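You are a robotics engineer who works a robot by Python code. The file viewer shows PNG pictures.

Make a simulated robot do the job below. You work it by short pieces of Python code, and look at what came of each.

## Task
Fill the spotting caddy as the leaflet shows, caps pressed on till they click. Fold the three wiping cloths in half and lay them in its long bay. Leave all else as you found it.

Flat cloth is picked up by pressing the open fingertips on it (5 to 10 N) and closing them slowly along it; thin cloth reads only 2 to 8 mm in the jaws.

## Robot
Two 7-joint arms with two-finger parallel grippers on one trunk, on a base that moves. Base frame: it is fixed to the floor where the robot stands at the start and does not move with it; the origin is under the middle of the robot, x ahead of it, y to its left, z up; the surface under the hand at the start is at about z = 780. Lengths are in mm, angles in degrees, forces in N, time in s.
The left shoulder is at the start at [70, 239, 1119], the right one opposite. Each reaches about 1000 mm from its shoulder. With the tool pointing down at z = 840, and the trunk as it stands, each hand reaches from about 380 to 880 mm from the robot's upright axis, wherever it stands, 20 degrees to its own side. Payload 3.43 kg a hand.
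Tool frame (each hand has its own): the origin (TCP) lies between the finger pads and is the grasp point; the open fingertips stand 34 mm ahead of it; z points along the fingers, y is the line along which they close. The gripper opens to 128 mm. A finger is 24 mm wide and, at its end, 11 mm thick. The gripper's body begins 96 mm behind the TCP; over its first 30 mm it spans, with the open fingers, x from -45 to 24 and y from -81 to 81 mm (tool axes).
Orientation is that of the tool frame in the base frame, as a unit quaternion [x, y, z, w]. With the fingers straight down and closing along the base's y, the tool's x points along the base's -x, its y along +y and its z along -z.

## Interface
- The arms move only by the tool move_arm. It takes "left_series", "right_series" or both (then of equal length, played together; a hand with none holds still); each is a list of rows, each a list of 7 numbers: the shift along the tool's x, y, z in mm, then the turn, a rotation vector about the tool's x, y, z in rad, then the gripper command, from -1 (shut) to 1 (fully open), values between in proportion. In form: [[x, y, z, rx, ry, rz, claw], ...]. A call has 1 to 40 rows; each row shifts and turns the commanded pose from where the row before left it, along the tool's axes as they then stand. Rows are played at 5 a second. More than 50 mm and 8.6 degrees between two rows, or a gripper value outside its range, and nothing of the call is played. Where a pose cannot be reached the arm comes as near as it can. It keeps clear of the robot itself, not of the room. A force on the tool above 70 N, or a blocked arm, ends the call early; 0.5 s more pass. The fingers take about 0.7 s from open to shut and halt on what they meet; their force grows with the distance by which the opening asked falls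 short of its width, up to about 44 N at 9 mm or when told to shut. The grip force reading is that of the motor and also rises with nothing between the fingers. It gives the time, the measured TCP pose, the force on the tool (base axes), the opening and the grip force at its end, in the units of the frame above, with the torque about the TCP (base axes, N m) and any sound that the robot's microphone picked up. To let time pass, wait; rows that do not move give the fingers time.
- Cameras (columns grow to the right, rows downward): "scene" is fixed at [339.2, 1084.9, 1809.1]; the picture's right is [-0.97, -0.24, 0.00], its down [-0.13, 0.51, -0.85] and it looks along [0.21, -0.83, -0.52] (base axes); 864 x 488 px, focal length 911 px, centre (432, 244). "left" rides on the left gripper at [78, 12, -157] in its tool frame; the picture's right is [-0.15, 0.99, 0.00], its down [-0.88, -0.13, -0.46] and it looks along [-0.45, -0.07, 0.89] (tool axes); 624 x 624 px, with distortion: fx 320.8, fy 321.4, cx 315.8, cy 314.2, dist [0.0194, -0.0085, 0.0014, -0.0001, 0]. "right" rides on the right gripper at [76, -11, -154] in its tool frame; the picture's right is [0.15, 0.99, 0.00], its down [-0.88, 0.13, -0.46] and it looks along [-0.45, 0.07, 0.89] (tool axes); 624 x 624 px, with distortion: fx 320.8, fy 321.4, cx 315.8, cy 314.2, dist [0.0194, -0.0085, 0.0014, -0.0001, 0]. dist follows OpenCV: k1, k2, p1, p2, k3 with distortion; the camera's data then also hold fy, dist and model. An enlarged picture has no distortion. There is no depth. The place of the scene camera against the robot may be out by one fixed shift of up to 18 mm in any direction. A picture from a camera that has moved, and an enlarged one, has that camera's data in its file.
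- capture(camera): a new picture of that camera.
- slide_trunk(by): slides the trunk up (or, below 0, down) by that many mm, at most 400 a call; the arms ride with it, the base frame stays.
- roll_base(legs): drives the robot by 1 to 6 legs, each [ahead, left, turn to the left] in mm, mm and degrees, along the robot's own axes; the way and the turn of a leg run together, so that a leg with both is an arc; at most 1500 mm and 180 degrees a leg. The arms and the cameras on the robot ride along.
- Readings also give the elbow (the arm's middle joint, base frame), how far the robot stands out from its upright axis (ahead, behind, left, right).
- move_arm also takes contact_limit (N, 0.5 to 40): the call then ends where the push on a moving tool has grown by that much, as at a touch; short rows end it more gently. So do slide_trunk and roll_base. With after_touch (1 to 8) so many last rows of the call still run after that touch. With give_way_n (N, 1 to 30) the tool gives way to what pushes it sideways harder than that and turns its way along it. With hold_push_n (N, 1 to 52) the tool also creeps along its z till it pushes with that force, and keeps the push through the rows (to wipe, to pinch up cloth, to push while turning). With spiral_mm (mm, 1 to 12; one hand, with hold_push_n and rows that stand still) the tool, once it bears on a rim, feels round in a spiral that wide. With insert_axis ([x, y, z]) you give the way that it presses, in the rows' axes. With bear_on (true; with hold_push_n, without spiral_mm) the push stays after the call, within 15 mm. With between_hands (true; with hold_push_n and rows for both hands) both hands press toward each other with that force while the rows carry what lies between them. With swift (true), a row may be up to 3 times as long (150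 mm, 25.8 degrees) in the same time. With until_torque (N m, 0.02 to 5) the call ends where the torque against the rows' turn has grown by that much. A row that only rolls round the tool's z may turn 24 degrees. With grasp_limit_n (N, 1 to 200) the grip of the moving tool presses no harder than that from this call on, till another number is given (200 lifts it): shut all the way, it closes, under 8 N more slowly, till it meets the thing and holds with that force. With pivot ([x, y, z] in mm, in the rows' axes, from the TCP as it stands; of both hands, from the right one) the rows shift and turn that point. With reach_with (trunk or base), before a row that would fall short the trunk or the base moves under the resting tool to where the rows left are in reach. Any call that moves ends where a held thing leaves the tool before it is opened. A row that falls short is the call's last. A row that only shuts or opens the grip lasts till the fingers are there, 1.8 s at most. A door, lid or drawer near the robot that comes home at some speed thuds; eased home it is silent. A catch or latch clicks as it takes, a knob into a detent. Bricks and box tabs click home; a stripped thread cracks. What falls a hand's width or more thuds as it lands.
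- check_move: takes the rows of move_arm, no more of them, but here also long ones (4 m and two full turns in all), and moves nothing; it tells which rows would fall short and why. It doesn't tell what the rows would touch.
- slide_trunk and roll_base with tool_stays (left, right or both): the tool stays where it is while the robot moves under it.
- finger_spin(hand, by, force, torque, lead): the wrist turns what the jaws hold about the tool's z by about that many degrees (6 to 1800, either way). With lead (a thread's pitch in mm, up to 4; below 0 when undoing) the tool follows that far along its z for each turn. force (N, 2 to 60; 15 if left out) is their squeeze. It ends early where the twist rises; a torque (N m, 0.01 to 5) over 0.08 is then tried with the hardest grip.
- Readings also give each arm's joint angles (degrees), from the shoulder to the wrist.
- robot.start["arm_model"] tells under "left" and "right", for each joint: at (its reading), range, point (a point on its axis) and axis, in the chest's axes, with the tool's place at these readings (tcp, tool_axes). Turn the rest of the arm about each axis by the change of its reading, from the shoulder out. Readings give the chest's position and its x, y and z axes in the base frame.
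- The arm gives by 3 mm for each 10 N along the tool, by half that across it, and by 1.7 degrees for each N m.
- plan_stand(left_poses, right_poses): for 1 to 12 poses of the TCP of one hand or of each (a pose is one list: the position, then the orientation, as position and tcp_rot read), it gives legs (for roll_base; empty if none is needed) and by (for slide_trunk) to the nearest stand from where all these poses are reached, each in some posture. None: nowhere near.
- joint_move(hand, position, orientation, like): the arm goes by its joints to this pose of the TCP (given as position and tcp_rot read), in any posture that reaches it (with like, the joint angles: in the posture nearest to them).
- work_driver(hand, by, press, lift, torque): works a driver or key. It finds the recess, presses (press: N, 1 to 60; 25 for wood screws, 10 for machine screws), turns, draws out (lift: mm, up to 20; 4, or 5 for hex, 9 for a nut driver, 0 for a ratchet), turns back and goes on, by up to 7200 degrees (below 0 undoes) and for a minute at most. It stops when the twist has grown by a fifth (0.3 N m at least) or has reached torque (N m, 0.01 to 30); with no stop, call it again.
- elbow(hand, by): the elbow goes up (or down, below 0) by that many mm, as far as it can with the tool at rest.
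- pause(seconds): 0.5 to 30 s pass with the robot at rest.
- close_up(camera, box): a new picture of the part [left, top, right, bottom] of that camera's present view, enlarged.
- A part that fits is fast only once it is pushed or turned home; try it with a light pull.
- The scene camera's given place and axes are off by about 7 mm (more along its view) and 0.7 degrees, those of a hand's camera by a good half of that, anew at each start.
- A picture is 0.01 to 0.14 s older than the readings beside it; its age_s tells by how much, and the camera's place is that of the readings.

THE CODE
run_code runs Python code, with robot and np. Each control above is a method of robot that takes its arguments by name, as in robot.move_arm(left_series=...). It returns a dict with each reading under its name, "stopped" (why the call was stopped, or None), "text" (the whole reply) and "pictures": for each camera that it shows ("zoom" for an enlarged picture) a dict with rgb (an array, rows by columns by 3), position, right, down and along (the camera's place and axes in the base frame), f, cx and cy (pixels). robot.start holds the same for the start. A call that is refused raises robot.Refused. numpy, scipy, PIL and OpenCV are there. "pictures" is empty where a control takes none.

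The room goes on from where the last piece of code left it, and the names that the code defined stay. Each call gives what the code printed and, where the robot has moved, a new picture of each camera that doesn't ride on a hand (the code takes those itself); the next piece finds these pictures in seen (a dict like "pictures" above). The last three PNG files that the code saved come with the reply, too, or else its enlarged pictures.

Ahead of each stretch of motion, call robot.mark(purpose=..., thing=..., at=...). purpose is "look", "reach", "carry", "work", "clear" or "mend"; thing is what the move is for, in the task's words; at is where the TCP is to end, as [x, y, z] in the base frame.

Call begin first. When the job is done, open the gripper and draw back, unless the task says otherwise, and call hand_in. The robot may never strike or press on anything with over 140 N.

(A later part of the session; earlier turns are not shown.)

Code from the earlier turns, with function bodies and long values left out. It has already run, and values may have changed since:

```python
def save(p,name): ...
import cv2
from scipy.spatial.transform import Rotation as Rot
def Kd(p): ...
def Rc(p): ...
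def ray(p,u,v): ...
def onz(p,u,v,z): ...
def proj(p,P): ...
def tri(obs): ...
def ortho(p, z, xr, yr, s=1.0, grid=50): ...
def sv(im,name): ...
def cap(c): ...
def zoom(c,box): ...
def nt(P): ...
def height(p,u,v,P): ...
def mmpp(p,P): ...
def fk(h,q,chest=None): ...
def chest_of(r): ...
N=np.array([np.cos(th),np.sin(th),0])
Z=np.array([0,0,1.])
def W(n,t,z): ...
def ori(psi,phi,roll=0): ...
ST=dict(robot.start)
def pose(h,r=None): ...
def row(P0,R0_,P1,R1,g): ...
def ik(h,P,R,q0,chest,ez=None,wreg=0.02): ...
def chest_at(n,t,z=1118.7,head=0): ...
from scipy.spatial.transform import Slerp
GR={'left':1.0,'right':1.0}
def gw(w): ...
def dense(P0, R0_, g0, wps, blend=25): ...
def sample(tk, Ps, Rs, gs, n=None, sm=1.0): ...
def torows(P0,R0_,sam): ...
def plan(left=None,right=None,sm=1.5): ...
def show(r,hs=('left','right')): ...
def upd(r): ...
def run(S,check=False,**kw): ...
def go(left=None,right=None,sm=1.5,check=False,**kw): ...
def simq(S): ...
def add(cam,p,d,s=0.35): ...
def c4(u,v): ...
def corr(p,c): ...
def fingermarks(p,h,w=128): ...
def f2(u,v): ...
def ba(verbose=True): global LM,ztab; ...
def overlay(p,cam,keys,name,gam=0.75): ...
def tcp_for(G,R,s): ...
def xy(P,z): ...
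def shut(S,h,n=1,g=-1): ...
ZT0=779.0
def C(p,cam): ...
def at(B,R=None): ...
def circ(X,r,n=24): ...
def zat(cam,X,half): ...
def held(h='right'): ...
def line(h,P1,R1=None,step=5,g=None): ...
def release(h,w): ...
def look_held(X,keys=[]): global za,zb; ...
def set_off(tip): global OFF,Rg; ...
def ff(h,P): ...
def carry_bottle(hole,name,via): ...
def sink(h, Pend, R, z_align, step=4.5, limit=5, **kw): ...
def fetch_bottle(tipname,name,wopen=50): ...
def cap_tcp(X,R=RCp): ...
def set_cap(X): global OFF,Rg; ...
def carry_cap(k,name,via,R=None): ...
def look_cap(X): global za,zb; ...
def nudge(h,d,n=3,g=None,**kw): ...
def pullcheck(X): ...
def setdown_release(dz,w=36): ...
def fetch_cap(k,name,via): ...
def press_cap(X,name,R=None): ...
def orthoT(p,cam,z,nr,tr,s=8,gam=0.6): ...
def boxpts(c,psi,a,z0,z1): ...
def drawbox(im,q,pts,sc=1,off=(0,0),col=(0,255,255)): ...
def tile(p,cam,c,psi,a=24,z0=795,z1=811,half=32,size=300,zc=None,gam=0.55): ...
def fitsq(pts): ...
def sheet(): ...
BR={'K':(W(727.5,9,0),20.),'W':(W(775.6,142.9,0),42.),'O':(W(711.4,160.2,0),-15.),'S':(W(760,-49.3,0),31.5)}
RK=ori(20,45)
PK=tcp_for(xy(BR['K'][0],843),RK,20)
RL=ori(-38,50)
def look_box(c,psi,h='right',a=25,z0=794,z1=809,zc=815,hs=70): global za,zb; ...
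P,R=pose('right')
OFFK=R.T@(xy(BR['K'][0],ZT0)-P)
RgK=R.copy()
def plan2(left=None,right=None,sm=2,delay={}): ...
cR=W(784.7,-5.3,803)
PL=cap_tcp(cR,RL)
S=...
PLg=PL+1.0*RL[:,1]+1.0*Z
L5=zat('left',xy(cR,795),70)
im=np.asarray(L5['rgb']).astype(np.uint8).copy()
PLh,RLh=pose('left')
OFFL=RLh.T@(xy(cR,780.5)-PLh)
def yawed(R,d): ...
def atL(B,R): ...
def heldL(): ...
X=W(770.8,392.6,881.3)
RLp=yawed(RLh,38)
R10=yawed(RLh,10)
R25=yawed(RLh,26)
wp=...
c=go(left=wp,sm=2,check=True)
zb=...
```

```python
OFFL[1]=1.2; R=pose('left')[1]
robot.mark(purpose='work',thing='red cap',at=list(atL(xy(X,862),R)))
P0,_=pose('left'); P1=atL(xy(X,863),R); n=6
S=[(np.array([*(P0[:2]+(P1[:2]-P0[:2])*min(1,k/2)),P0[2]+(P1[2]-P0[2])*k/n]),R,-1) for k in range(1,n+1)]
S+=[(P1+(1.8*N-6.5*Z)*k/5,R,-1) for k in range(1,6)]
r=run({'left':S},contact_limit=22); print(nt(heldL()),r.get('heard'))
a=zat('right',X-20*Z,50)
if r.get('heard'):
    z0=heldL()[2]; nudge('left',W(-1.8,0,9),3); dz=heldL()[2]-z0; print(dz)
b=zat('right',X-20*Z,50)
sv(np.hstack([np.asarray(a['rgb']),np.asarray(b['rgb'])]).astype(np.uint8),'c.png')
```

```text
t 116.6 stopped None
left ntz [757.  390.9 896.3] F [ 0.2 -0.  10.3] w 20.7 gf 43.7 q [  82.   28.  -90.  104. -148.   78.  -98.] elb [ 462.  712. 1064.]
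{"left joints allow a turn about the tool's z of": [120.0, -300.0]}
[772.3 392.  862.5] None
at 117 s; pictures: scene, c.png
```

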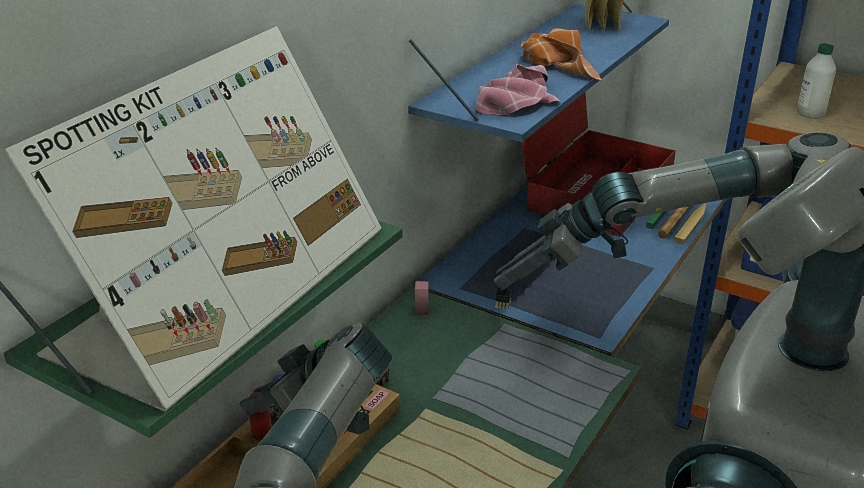

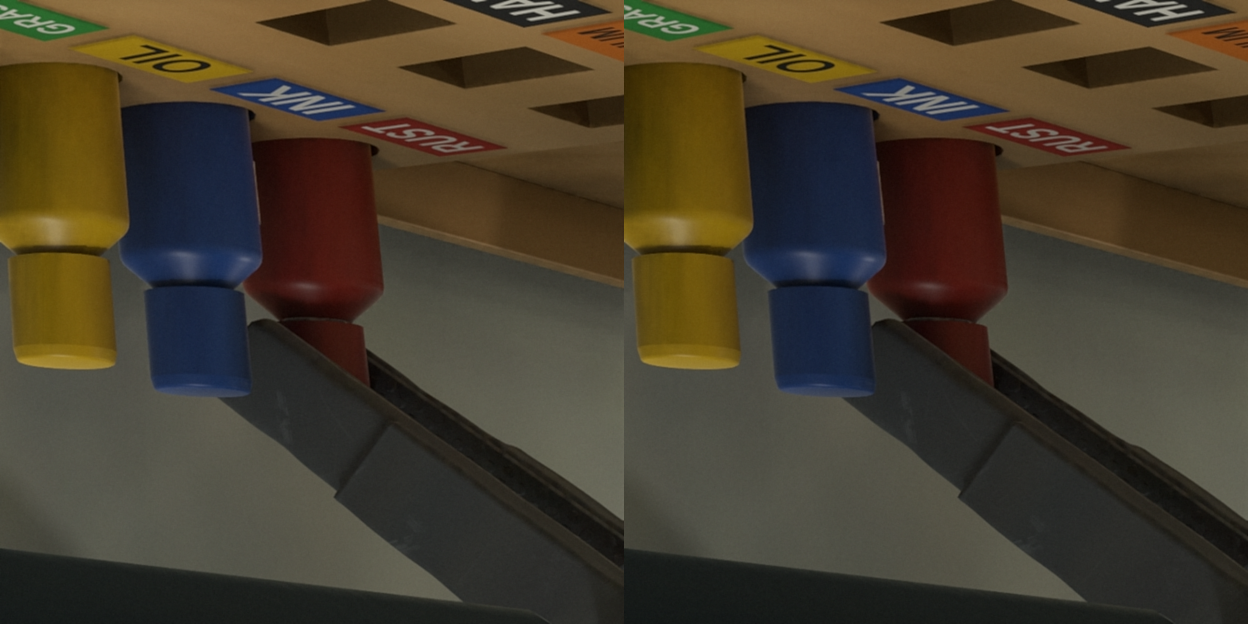

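```python
r=nudge('left',W(0,0.3,-3.5),3,contact_limit=15); print(nt(heldL()),r.get('heard'))
a=zat('right',X-20*Z,50)
if r.get('heard'):
    z0=heldL()[2]; nudge('left',W(-2.2,0,12.5),4); dz=heldL()[2]-z0; print(dz)
b=zat('right',X-20*Z,50)
sv(np.hstack([np.asarray(a['rgb']),np.asarray(b['rgb'])]).astype(np.uint8),'c.png')
za=zat('left',X-15*Z,60);save(za,'a.png')
```

```text
t 117.4 stopped None
left ntz [756.2 391.4 895.3] F [-0.9  0.2 14.6] w 20.7 gf 44.2 q [  82.   28.  -90.  104. -148.   78.  -98.] elb [ 462.  712. 1063.]
{"left joints allow a turn about the tool's z of": [120.0, -300.0], 'heard': 'snap'}
[771.5 392.7 861.5] snap
t 118.6 stopped None
left ntz [755.3 391.8 899.1] F [ 2.5 -0.2  0.4] w 20.7 gf 43.6 q [  82.   28.  -90.  105. -147.   79.  -98.] elb [ 462.  713. 1067.]
{"left joints allow a turn about the tool's z of": [120.0, -300.0]}
3.663510318968406
at 119 s; pictures: scene, c.png, a.png
```

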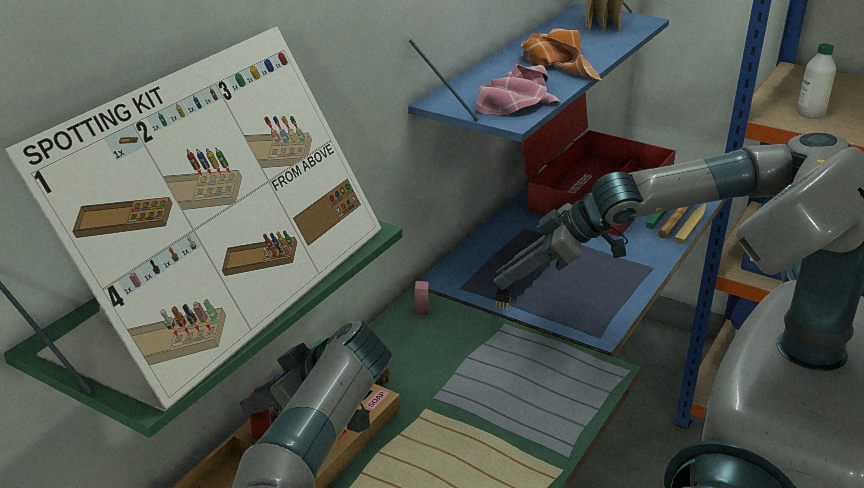

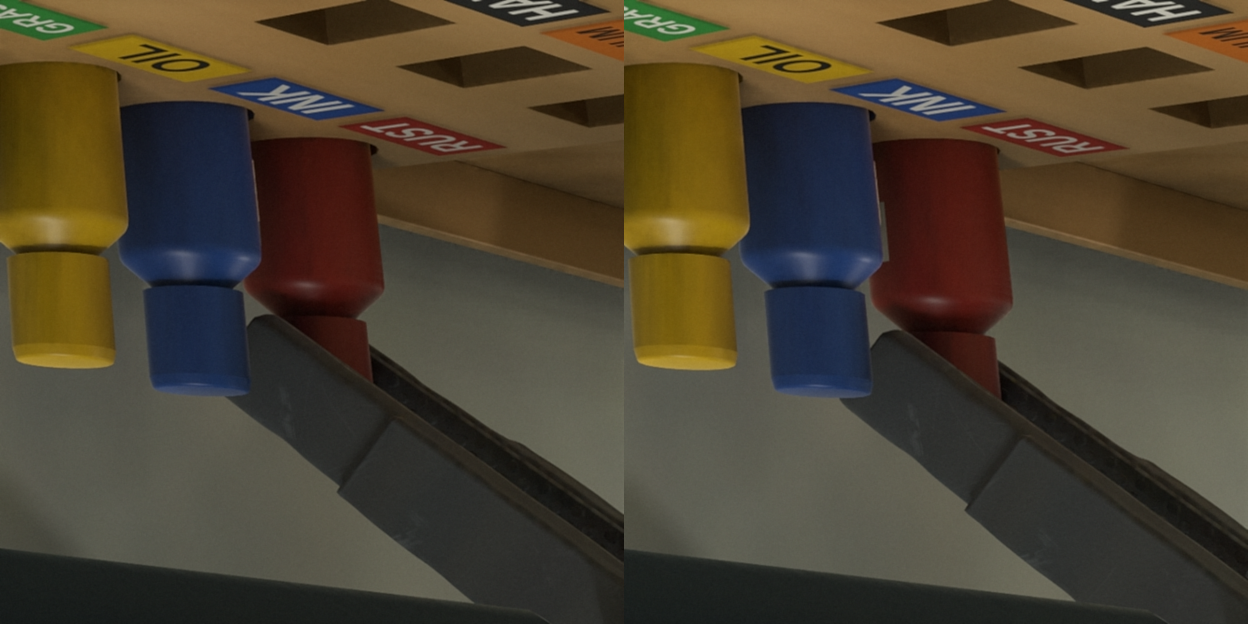

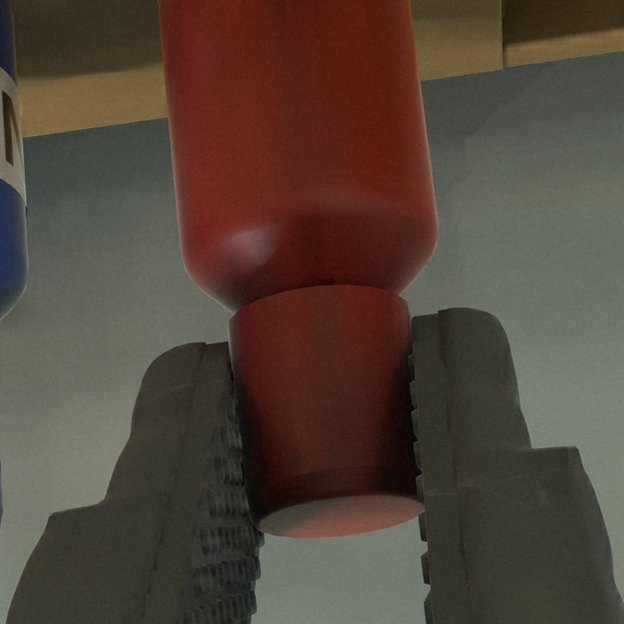

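```python
P,R=pose('left'); P1=P-(dz-0.2)*Z
robot.mark(purpose='clear',thing='red cap',at=list(W(545,560,950)))
run({'left':[((P+P1)/2,R,-1),(P1,R,-1),(P1,R,-1),(P1,R,gw(36))]})
SQ={0:(LM['s0BR']+LM['s0FL']+LM['s0BL']+LM['s0FR'])/4,1:(LM['s1BR']+LM['s1FL'])/2,2:(LM['s2BR']+LM['s2FL']+LM['s2BL']+LM['s2FR'])/4,3:(LM['s3BR']+LM['s3FL']+LM['s3BL']+LM['s3FR'])/4}
print({k:nt(v) for k,v in SQ.items()})
OFF=OFFK; Rg=yawed(RgK,-20+0.3)
H=SQ[1]
robot.mark(purpose='carry',thing='black HARD brush',at=list(at(xy(H,789))))
P,R=pose('left')
S=plan2(left=[(P-55*R[:,2],R,gw(36),28),(W(545,560,950),ori(-25,45),gw(60),40)],right=[(at(W(650,190,836)),Rg,-1,38),(at(xy(H,832)),Rg,-1,35),(at(xy(H,822)),Rg,-1,12)],delay={'right':1})
c=run(S,check=True)
def look_sq(H,psi=0.3,a=25,z0=15,z1=30):
    global za,zb
    B=held(); print('held',nt(B),'hole',nt(H))
    za=zat('right',B+15*Z,70);zb=zat('scene',B+15*Z,41)
    for p,cam,nm in((za,'right','a.png'),(zb,'scene','b.png')):
        im=np.clip((np.asarray(p['rgb'])/255.)**0.6*255,0,255).astype(np.uint8).copy()
        drawbox(im,C(p,cam),boxpts(B,psi,a,B[2]+z0,B[2]+z1));drawbox(im,C(p,cam),boxpts(H,0.3,27.3,H[2],H[2]),col=(255,255,0));sv(im,nm)
if 'every row' in c['text']:
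    run(S); look_sq(H)
```

```text
t 119.7 stopped None
left ntz [755.6 391.2 896.6] F [ 2.3 -0.2  1.2] w 35.6 gf 0.0 q [  82.   28.  -90.  105. -147.   79.  -98.] elb [ 462.  712. 1065.]
{'left_mean force': [2.25, -0.56, 0.79], 'right_mean force': [-0.37, 2.36, 0.59], "left joints allow a turn about the tool's z of": [120.0, -300.0]}
{0: array([694.2, 235.4, 815.5]), 1: array([693.9, 287.4, 815.7]), 2: array([693.6, 339.6, 815.8]), 3: array([693.3, 391.7, 815.9])}
15 rows: every row is in reach
t 124.1 stopped None
left ntz [544.3 560.4 948.5] F [2.4 1.2 1.9] w 59.8 gf 0.1 q [  87.   72.  -87.  141. -126.   60. -126.] elb [ 241.  936. 1112.]
right ntz [678.6 289.  899.7] F [-1.   2.1  0.9] w 16.4 gf 21.4 q [  86.   19.  -93.  111. -141.   89.  -88.] elb [ 484.  -50. 1086.]
{"left joints allow a turn about the tool's z of": [50.0, -310.0], "right joints allow a turn about the tool's z of": [290.0, -120.0]}
held [693.1 288.1 821.5] hole [693.9 287.4 815.7]
at 124 s; pictures: scene, a.png, b.png
```

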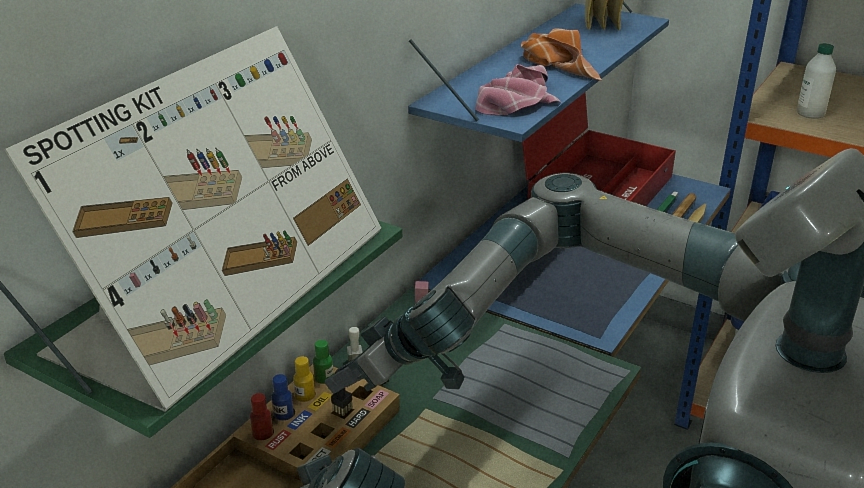

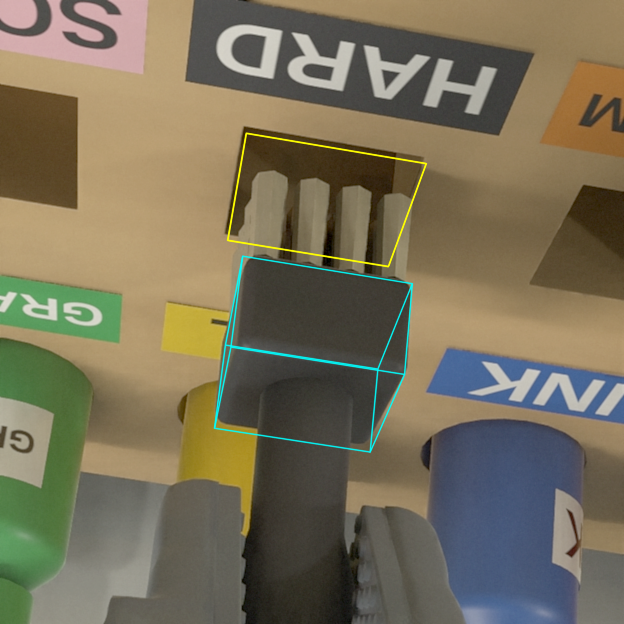

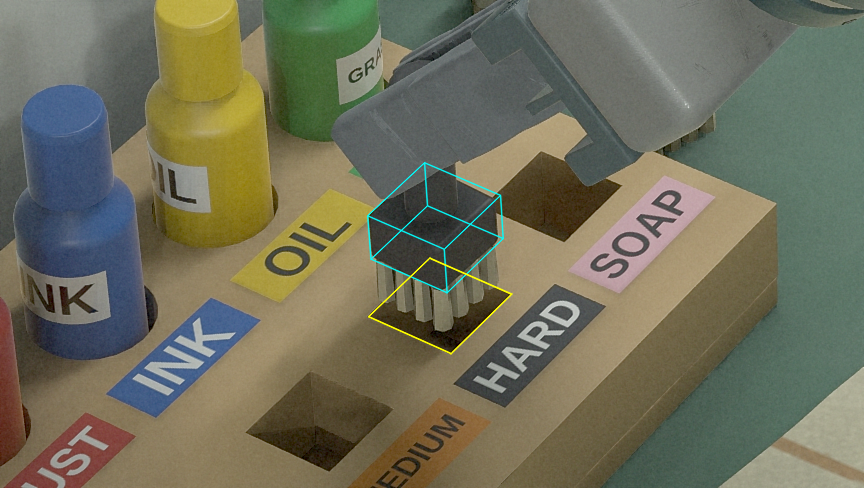

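```python
r=sink('right',at(xy(H,783)),Rg,3,step=4,limit=5)
print(nt(held()))
def fetch_sq(k,psi,name,zg,wopen,via,prev):
    global RK,PK
    P0,R0_=pose('right')
    robot.mark(purpose='clear',thing=prev,at=list(P0-50*R0_[:,2]))
    w0=ST['right_grip_width']+13
    release('right',w0)
    RK=ori(psi,45); PK=tcp_for(xy(BR[k][0],zg),RK,20)
    robot.mark(purpose='reach',thing=name,at=list(PK))
    Rm=Slerp([0,1],Rot.from_matrix(np.array([R0_,RK])))(0.5).as_matrix()
    wp=[(P0-45*R0_[:,2]+8*Z,R0_,gw(w0),25)]+[(v,Rm,gw(wopen),42) for v in via]+[(PK-45*RK[:,2]+10*Z,RK,gw(wopen),38)]
    c=go(right=wp+[(PK,RK,gw(wopen),18)],sm=2,check=True)
    if 'every row' in c['text']: go(right=wp,sm=2)
if held()[2]<793:
    fetch_sq('S',31.5,'soap stick',831,46,[W(645,150,920)],'black HARD brush')
    look_box(*BR['S'],z0=780,z1=840.5,zc=812,hs=80)
```

```text
t 126.8 stopped stopped in row 10 (right hand): the force on the tool changed by as much as was asked; the commanded pose now lies on the row's line, as far along as the tool got
right ntz [680.4 287.9 867.5] F [-0.9  1.8  1.9] w 16.4 gf 21.7 q [  83.   19.  -95.  109. -144.   87.  -86.] elb [ 482.  -50. 1067.]
{"right joints allow a turn about the tool's z of": [290.0, -130.0], 'stopped in row 10 (right hand)': "the force on the tool changed by as much as was asked; the commanded pose now lies on the row's line, as far along as the tool got"}
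[694.4 287.3 789.2]
t 127.3 stopped None
right ntz [679.5 287.9 867.3] F [-1.2  2.   1.2] w 29.3 gf 0.1 q [  83.   19.  -95.  110. -144.   88.  -86.] elb [ 482.  -49. 1067.]
{'left_mean force': [2.82, 0.53, 1.98], 'right_mean force': [-0.34, 2.21, 1.57], "right joints allow a turn about the tool's z of": [290.0, -130.0]}
17 rows: right hand would fall short: row 14 (row 14: joint 7 at its end (1 is at the shoulder); short by 9.0 mm and 1.0 degrees; another posture of the arm reaches the last pose; with reach_with the robot looks for a place from which the rows are in reach)
Traceback (most recent call last):
  File "code53", line 18, in <module>
    look_box(*BR['S'],z0=780,z1=840.5,zc=812,hs=80)
    ~~~~~~~~^^^^^^^^^^^^^^^^^^^^^^^^^^^^^^^^^^^^^^^
  File "code46", line 5, in look_box
    za=zat(h,xy(c,zc),hs);zb=zat('scene',xy(c,zc),41)
  File "code24", line 17, in zat
    return zoom(cam,[u-half*(1.77 if cam=='scene' else 1),v-half,u+half*(1.77 if cam=='scene' else 1),v+half])
  File "code4", line 50, in zoom
    def zoom(c,box): return robot.close_up(camera=c,box=[int(b) for b in box])['pictures']['zoom']
                            ~~~~~~~~~~~~~~^^^^^^^^^^^^^^^^^^^^^^^^^^^^^^^^^^^^
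Refused: -182 is not a number from 0 to 624
at 127 s; pictures: scene
```

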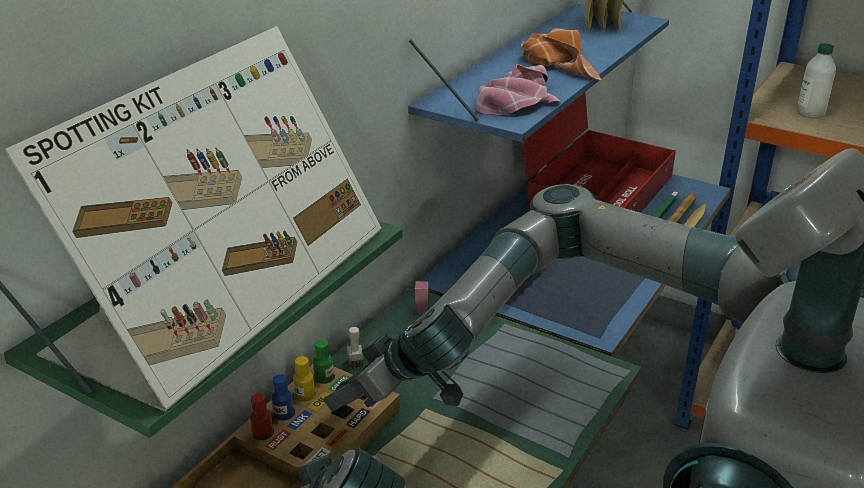

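```python
def zat(cam,X,half):
    p=cap(cam);u,v=proj(C(p,cam),X)[0]; Wd,Hd=(864,488) if cam=='scene' else (624,624)
    hu=half*(1.77 if cam=='scene' else 1); u=np.clip(u,hu,Wd-hu); v=np.clip(v,half,Hd-half)
    return zoom(cam,[u-hu,v-half,u+hu,v+half])
P0,R0_=pose('right'); w0=29.3
def wp_sq(k,psi,phi,zg,wopen,via,back=40):
    P0,R0_=pose('right'); RK=ori(psi,phi); PK=tcp_for(xy(BR[k][0],zg),RK,20)
    Rm=Slerp([0,1],Rot.from_matrix(np.array([R0_,RK])))(0.5).as_matrix()
    return [(P0-45*R0_[:,2]+8*Z,R0_,GR['right'],25)]+[(v,Rm,gw(wopen),42) for v in via]+[(PK-back*RK[:,2]+10*Z,RK,gw(wopen),38),(PK,RK,gw(wopen),18)]
for psi,phi in [(31.5,55),(31.5,35),(28,45),(26,45),(24,45),(22,45),(28,55)]:
    wp=wp_sq('S',psi,phi,831,48,[W(645,150,920)]);print(psi,phi,end=' ');go(right=wp,sm=2,check=True)
    q,e,pts=ik('right',wp[-1][0],wp[-1][1],[86,58,-98,109,-128,44,-133],chest_of(ST));print('   ',q.round(0),round(e,1))
```

```text
31.5 55 17 rows: every row is in reach
    [  99.   58. -127.   94.  -94.    6. -172.] 0.3
31.5 35 17 rows: right hand would fall short: row 13, 14 (row 13: joint 7 at its end (1 is at the shoulder); short by 3.0 mm and 0.0 degrees; another posture of the arm reaches the last pose; with reach_with the robot looks for a place from which the rows are in reach)
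    [ 100.   54. -118.   90.  -90.   35. -172.] 13.3
28 45 17 rows: every row is in reach
    [  83.   60.  -97.   93. -102.   33. -169.] 0.0
26 45 17 rows: every row is in reach
    [  84.   60.  -98.   94. -106.   33. -163.] 0.0
24 45 17 rows: every row is in reach
    [  85.   59. -100.   95. -110.   33. -158.] 0.0
22 45 17 rows: every row is in reach
    [  85.   59. -100.   96. -114.   34. -152.] 0.0
28 55 17 rows: every row is in reach
    [  86.   62. -107.   96. -114.   16. -157.] 0.0
at 127 s; pictures: scene
```

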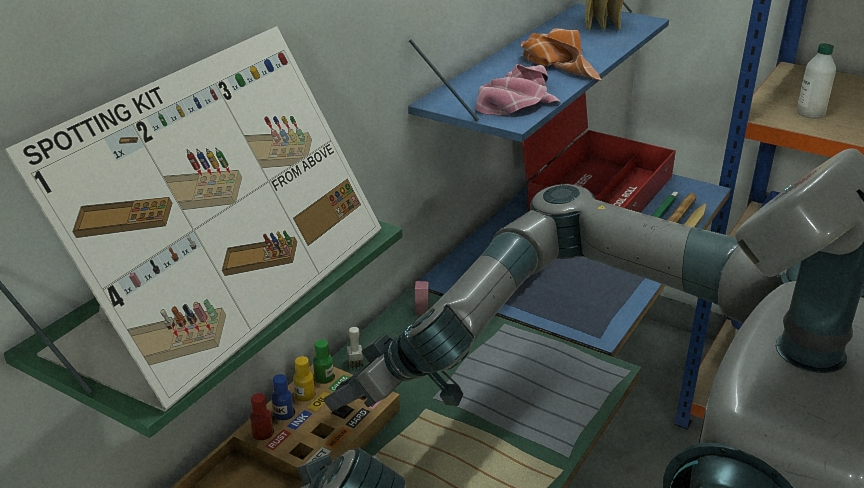

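```python
wp=wp_sq('S',26.5,45,831,48,[W(645,150,920)]); PK,RK=wp[-1][:2]
robot.mark(purpose='reach',thing='soap stick',at=list(PK))
go(right=wp[:-1],sm=2)
look_box(*BR['S'],z0=780,z1=840.5,zc=812,hs=80)
```

```text
t 131.3 stopped None
right ntz [722.9 -68.1 881.8] F [-0.9  2.1  0.7] w 48.4 gf 0.1 q [  89.   64.  -99.  100. -104.   36. -163.] elb [ 283. -312. 1109.]
{"right joints allow a turn about the tool's z of": [340.0, -10.0]}
at 131 s; pictures: scene, a.png, b.png
```

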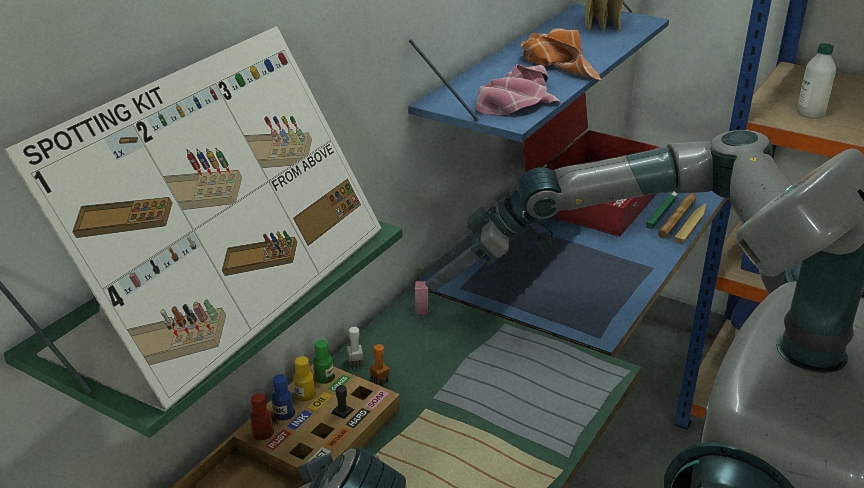

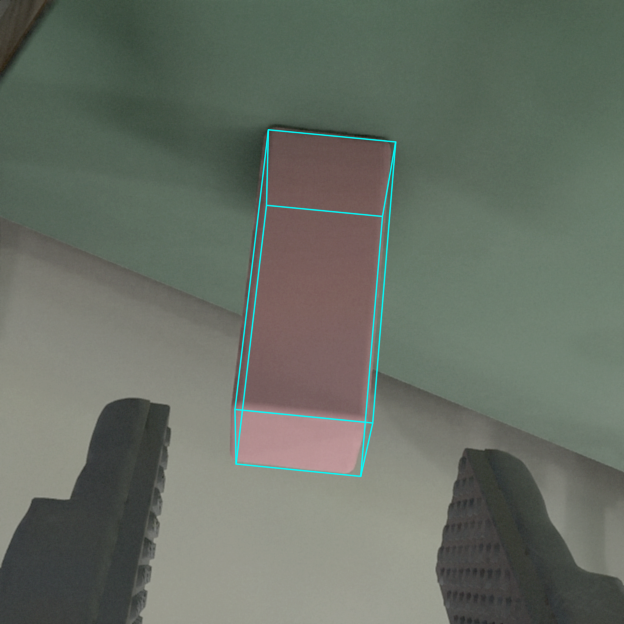

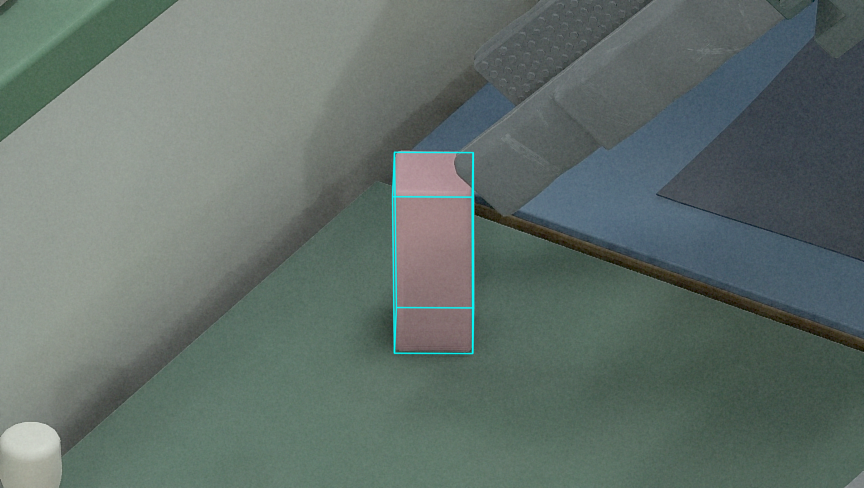

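```python
BR['S']=(BR['S'][0]+W(0.2,-0.5,0),31.5); PK=tcp_for(xy(BR['S'][0],831),RK,20)
r=run(shut(plan(right=[(PK,RK,gw(46),18)]),'right'),grasp_limit_n=25)
look_box(BR['S'][0],26.5,z0=780,z1=840.5,zc=812,hs=80)
```

```text
t 133.7 stopped None
right ntz [747.1 -55.9 844.8] F [-0.4  2.2  0.8] w 24.1 gf 16.8 q [  85.   60. -100.   95. -106.   33. -163.] elb [ 309. -295. 1093.]
{"right joints allow a turn about the tool's z of": [350.0, -10.0]}
at 134 s; pictures: scene, a.png, b.png
```

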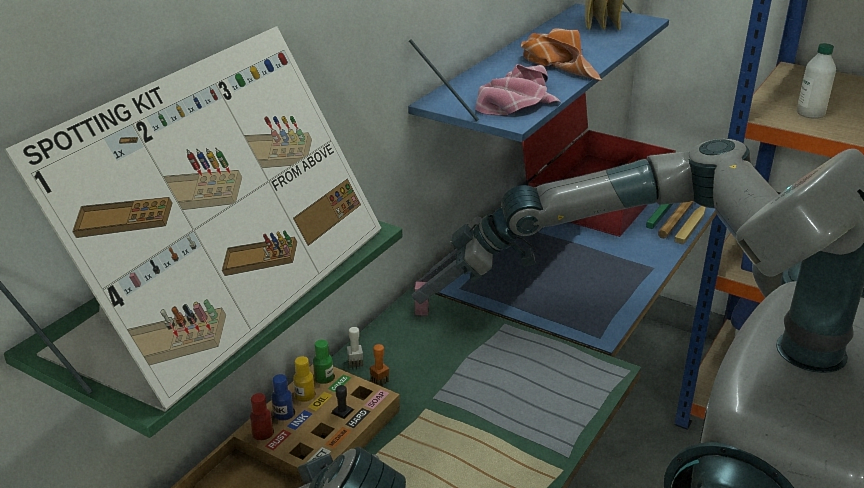

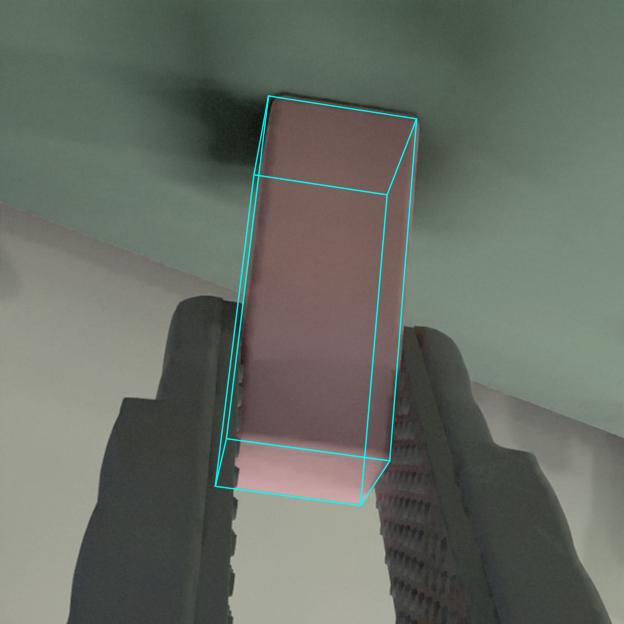

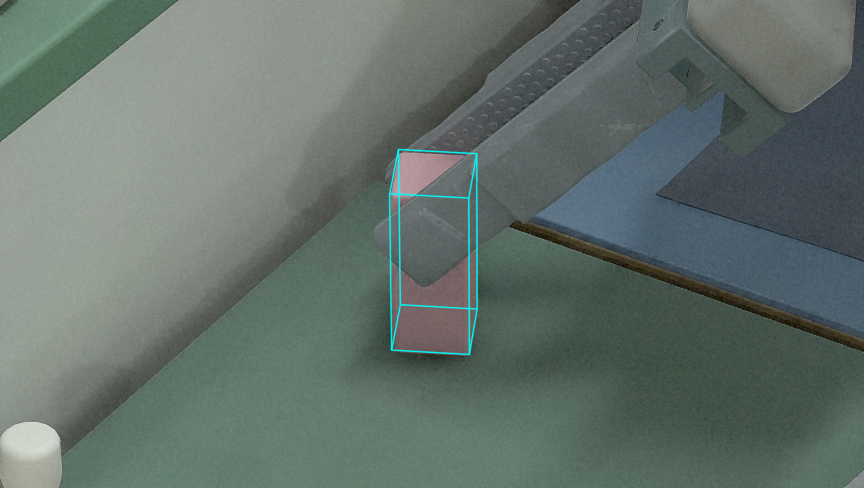

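```python
def carry_sq(c,dpsi,H,name,via,lat=0):
    global OFF,Rg
    P,R=pose('right'); OFF=R.T@(xy(c,ZT0)-P); print('off',OFF); OFF[1]=lat; Rg=yawed(R,dpsi)
    robot.mark(purpose='carry',thing=name,at=list(at(xy(H,789))))
    wp=[(at(v,yawed(R,dpsi*f)),yawed(R,dpsi*f),-1,24 if i==0 else 38) for i,(v,f) in enumerate(via)]+[(at(xy(H,832)),Rg,-1,32),(at(xy(H,822)),Rg,-1,12)]
    c=go(right=wp,sm=2,check=True)
    if 'every row' in c['text']: go(right=wp,sm=2)
H=SQ[0]
carry_sq(BR['S'][0],-26.2,H,'soap stick',[(W(742,-35,812),0.15),(W(664,115,838),0.8),(W(666,200,838),1)])
look_sq(H,z0=1,z1=61)
```

```text
off [36.2 -0.3 56.8]
13 rows: every row is in reach
t 137.4 stopped None
right ntz [679.7 234.4 888.3] F [-1.5  2.4  1.1] w 23.9 gf 25.8 q [  85.   26.  -94.  115. -142.   86.  -89.] elb [ 465. -102. 1080.]
{"right joints allow a turn about the tool's z of": [290.0, -120.0]}
held [694.6 234.5 822.6] hole [694.2 235.4 815.5]
at 137 s; pictures: scene, a.png, b.png
```

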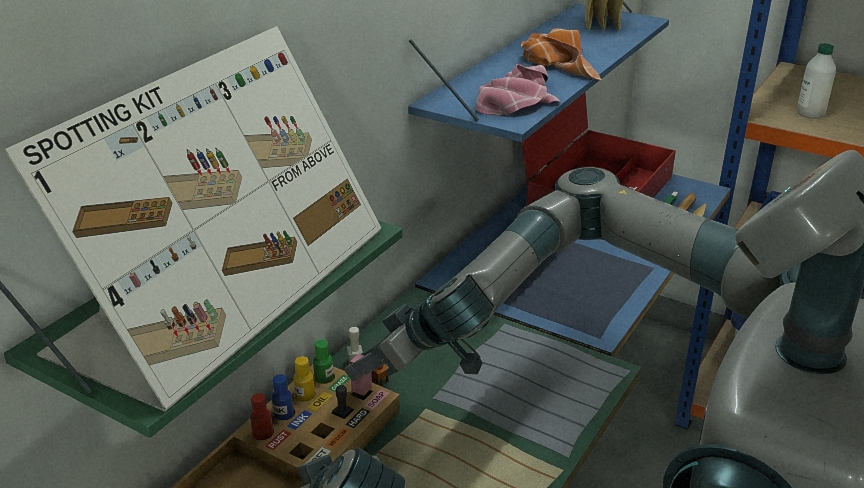

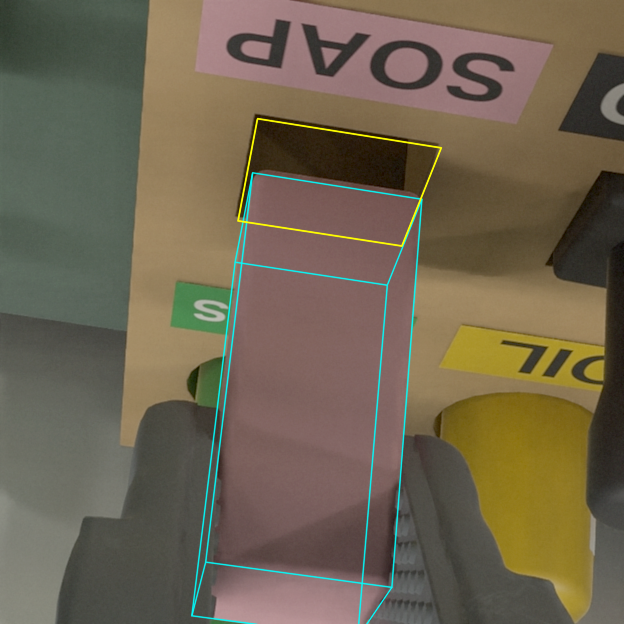

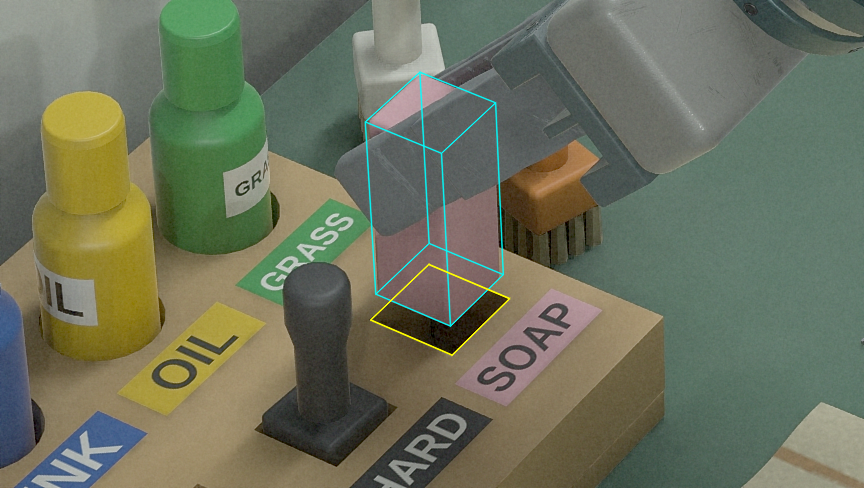

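```python
r=sink('right',at(xy(H,783)+W(0,-0.2,0)),Rg,3,step=4,limit=5)
print(nt(held()))
if held()[2]<793:
    P0,R0_=pose('right')
    robot.mark(purpose='clear',thing='soap stick',at=list(P0-45*R0_[:,2]))
    release('right',37)
    wp=wp_sq('O',-10,45,843,38,[],back=45); PK,RK=wp[-1][:2]
    robot.mark(purpose='reach',thing='orange MEDIUM brush',at=list(PK))
    c=go(right=wp,sm=2,check=True)
    if 'every row' in c['text']:
        r=run(shut(plan(right=wp,sm=2),'right'),grasp_limit_n=25)
        look_box(*BR['O'])
```

```text
t 140.0 stopped stopped in row 10 (right hand): the force on the tool changed by as much as was asked; the commanded pose now lies on the row's line, as far along as the tool got
right ntz [679.5 235.5 855. ] F [-1.2  1.5  2.5] w 23.9 gf 25.8 q [  82.   26.  -95.  114. -146.   85.  -88.] elb [ 464. -100. 1060.]
{"right joints allow a turn about the tool's z of": [290.0, -120.0], 'stopped in row 10 (right hand)': "the force on the tool changed by as much as was asked; the commanded pose now lies on the row's line, as far along as the tool got"}
[694.1 235.4 789.2]
t 140.3 stopped None
right ntz [679.9 235.5 854.8] F [-1.   2.1  1.8] w 36.9 gf 0.0 q [  82.   26.  -95.  113. -146.   84.  -88.] elb [ 464. -100. 1060.]
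{'left_mean force': [2.44, 0.18, 1.79], 'right_mean force': [-0.64, 2.12, 2.09], "right joints allow a turn about the tool's z of": [290.0, -120.0]}
9 rows: every row is in reach
t 144.1 stopped None
right ntz [697.1 162.6 857.1] F [-1.4  2.1  1.4] w 16.4 gf 25.8 q [  82.   31.  -94.  112. -144.   87.  -85.] elb [ 449. -136. 1063.]
{"right joints allow a turn about the tool's z of": [290.0, -120.0]}
at 144 s; pictures: scene, a.png, b.png
```

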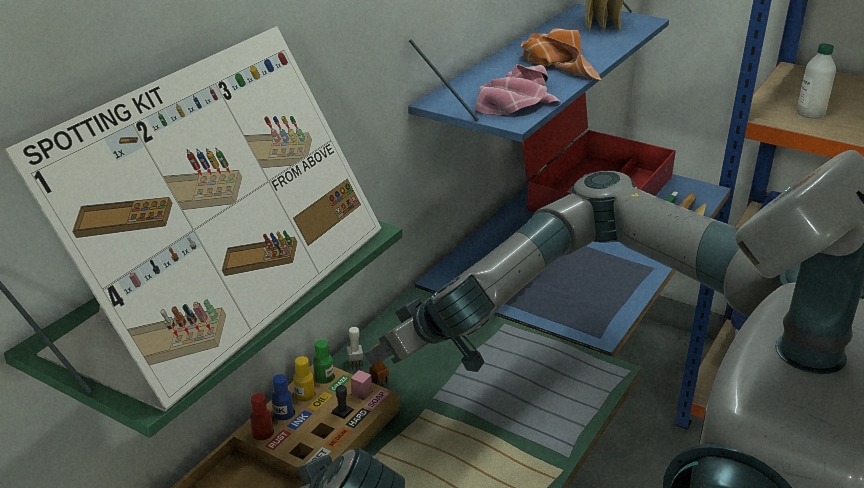

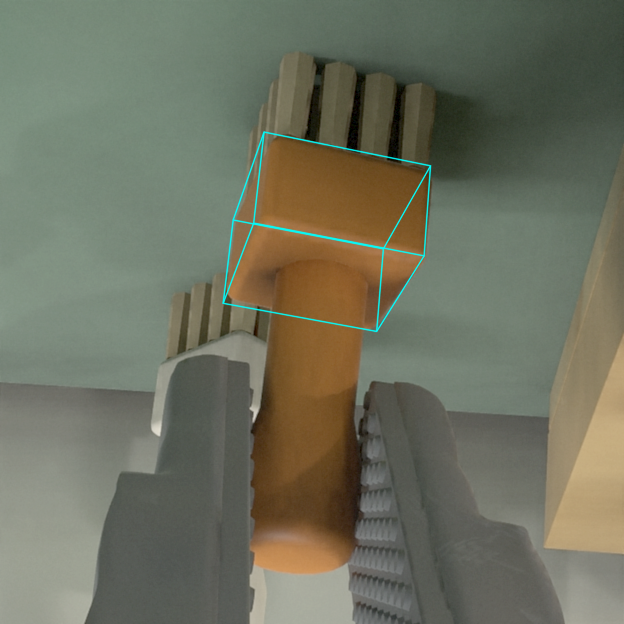

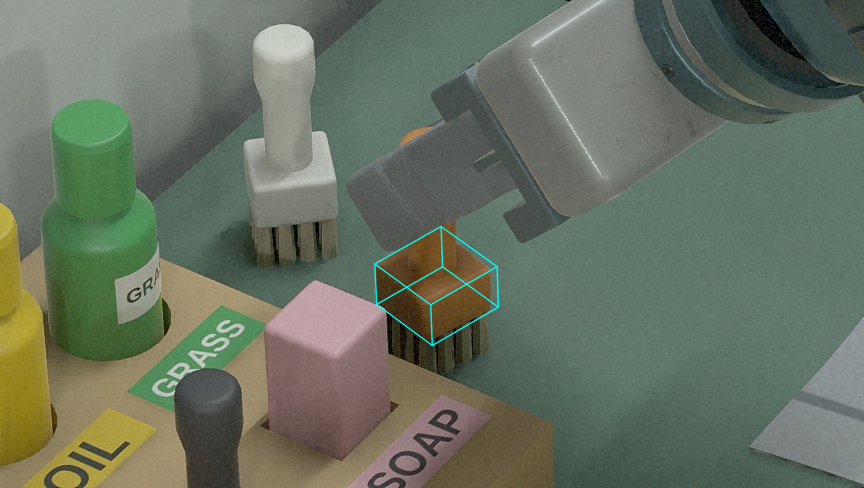

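```python
H=SQ[2]
carry_sq(BR['O'][0],15.3,H,'orange MEDIUM brush',[(W(690,158,820),0.1),(W(640,190,838),0.5),(W(645,328,838),1)],lat=0.2)
look_sq(H)
```

```text
off [44.7 -0.1 65.7]
12 rows: every row is in reach
t 146.9 stopped None
right ntz [678.9 337.7 899.8] F [-1.1  2.3  1.1] w 16.4 gf 25.6 q [  86.   14.  -93.  107. -140.   86.  -90.] elb [ 492.  -17. 1087.]
{"right joints allow a turn about the tool's z of": [290.0, -120.0]}
held [693.2 339.6 821.7] hole [693.6 339.6 815.8]
at 147 s; pictures: scene, a.png, b.png
```

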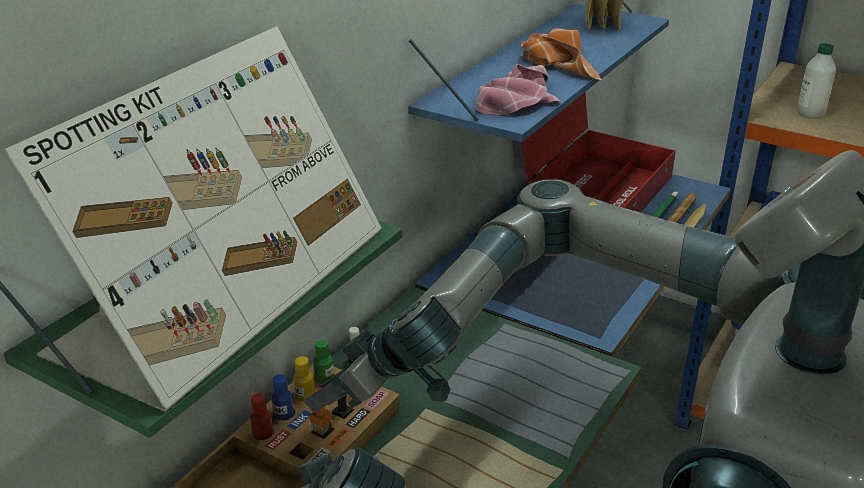

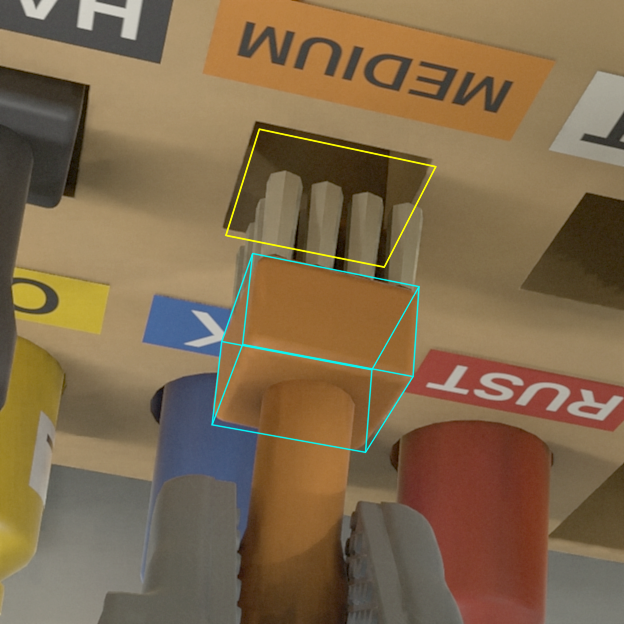

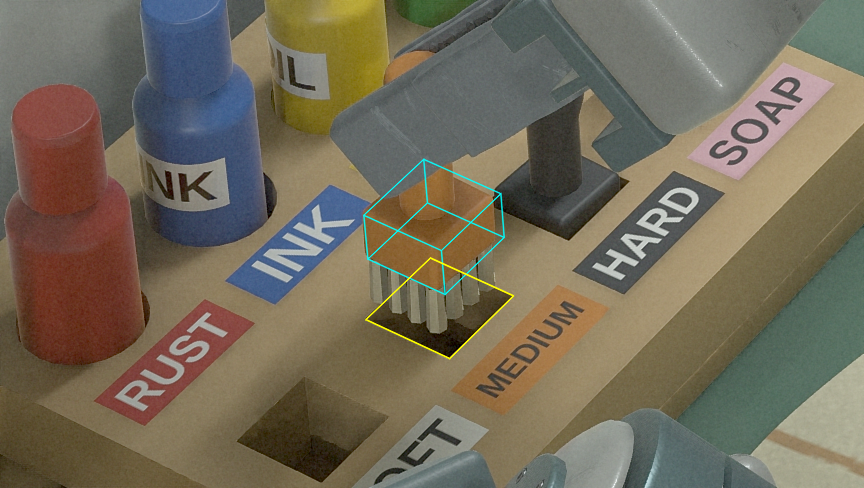

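```python
r=sink('right',at(xy(H,783)+W(0,-0.3,0)),Rg,3,step=4,limit=5)
print(nt(held()))
if held()[2]<793:
    P0,R0_=pose('right')
    robot.mark(purpose='clear',thing='orange MEDIUM brush',at=list(P0-45*R0_[:,2]))
    release('right',30)
    wp=wp_sq('W',34,45,843,38,[W(670,190,925)],back=45); PK,RK=wp[-1][:2]
    robot.mark(purpose='reach',thing='white SOFT brush',at=list(PK))
    c=go(right=wp,sm=2,check=True)
    if 'every row' in c['text']:
        go(right=wp[:-1],sm=2)
        look_box(*BR['W'])
```

```text
t 149.7 stopped stopped in row 10 (right hand): the force on the tool changed by as much as was asked; the commanded pose now lies on the row's line, as far along as the tool got
right ntz [679.4 337.3 867.1] F [-0.7  0.9  1.8] w 16.4 gf 26.2 q [  84.   14.  -95.  106. -143.   84.  -89.] elb [ 490.  -16. 1068.]
{"right joints allow a turn about the tool's z of": [290.0, -130.0], 'stopped in row 10 (right hand)': "the force on the tool changed by as much as was asked; the commanded pose now lies on the row's line, as far along as the tool got"}
[693.9 339.  789. ]
t 150.2 stopped None
right ntz [679.4 338.  866.8] F [-1.1  2.2  1.2] w 30.4 gf 0.1 q [  84.   14.  -95.  106. -143.   84.  -89.] elb [ 490.  -15. 1068.]
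{'left_mean force': [2.72, 0.3, 1.86], 'right_mean force': [-0.58, 1.91, 1.34], "right joints allow a turn about the tool's z of": [290.0, -130.0]}
14 rows: every row is in reach
t 153.6 stopped None
right ntz [738.6 117.2 899. ] F [-0.6  1.9  0.1] w 38.3 gf 0.1 q [  89.   48.  -97.  103. -115.   42. -147.] elb [ 382. -235. 1110.]
{"right joints allow a turn about the tool's z of": [360.0, -70.0]}
at 154 s; pictures: scene, a.png, b.png
```

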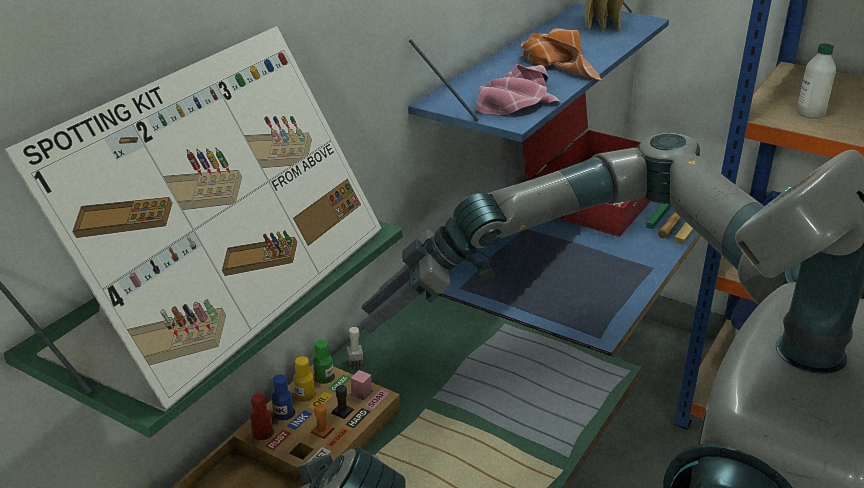

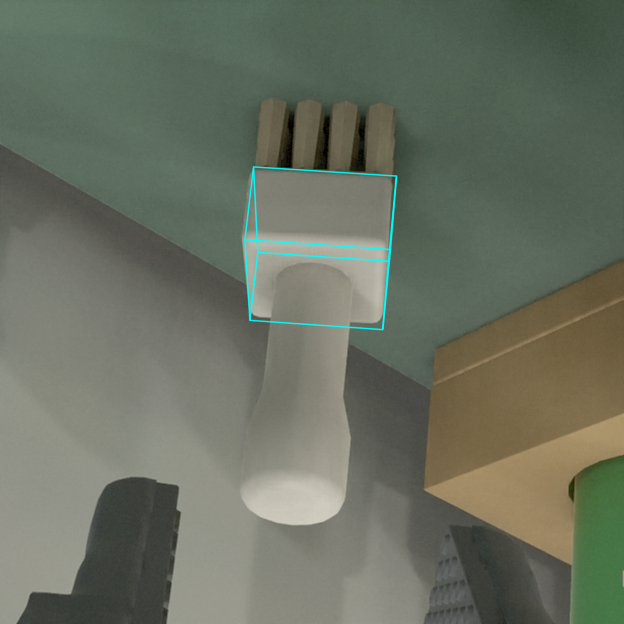

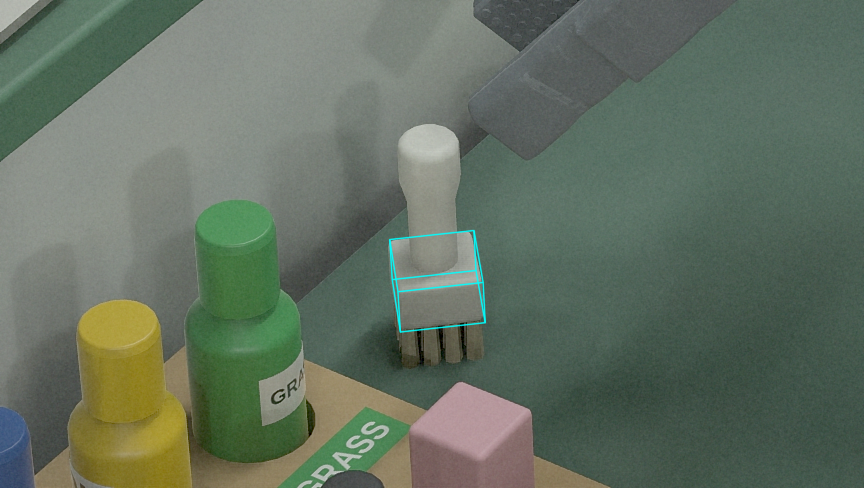

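```python
r=run(shut(plan(right=[(PK,RK,gw(38),18)]),'right'),grasp_limit_n=25)
if 15<ST['right_grip_width']<19:
    H=SQ[3]
    carry_sq(BR['W'][0],-41.7,H,'white SOFT brush',[(W(742,135,812),0.05),(W(640,165,838),0.5),(W(645,382,838),1)],lat=0.1)
    look_sq(H)
```

```text
t 156.8 stopped None
right ntz [764.1 135.6 857.1] F [-1.1  2.2  0.5] w 16.6 gf 25.6 q [  85.   43.  -97.   97. -118.   39. -148.] elb [ 403. -209. 1085.]
{"right joints allow a turn about the tool's z of": [360.0, -80.0]}
off [45.7 -0.5 64.8]
16 rows: every row is in reach
t 160.4 stopped None
right ntz [679.3 393.7 900. ] F [-1.   2.   1.6] w 16.4 gf 25.4 q [  90.    2.  -98.   96. -135.   93.  -77.] elb [ 500.   79. 1114.]
{"right joints allow a turn about the tool's z of": [270.0, -120.0]}
held [693.1 391.6 822. ] hole [693.3 391.7 815.9]
at 160 s; pictures: scene, a.png, b.png
```

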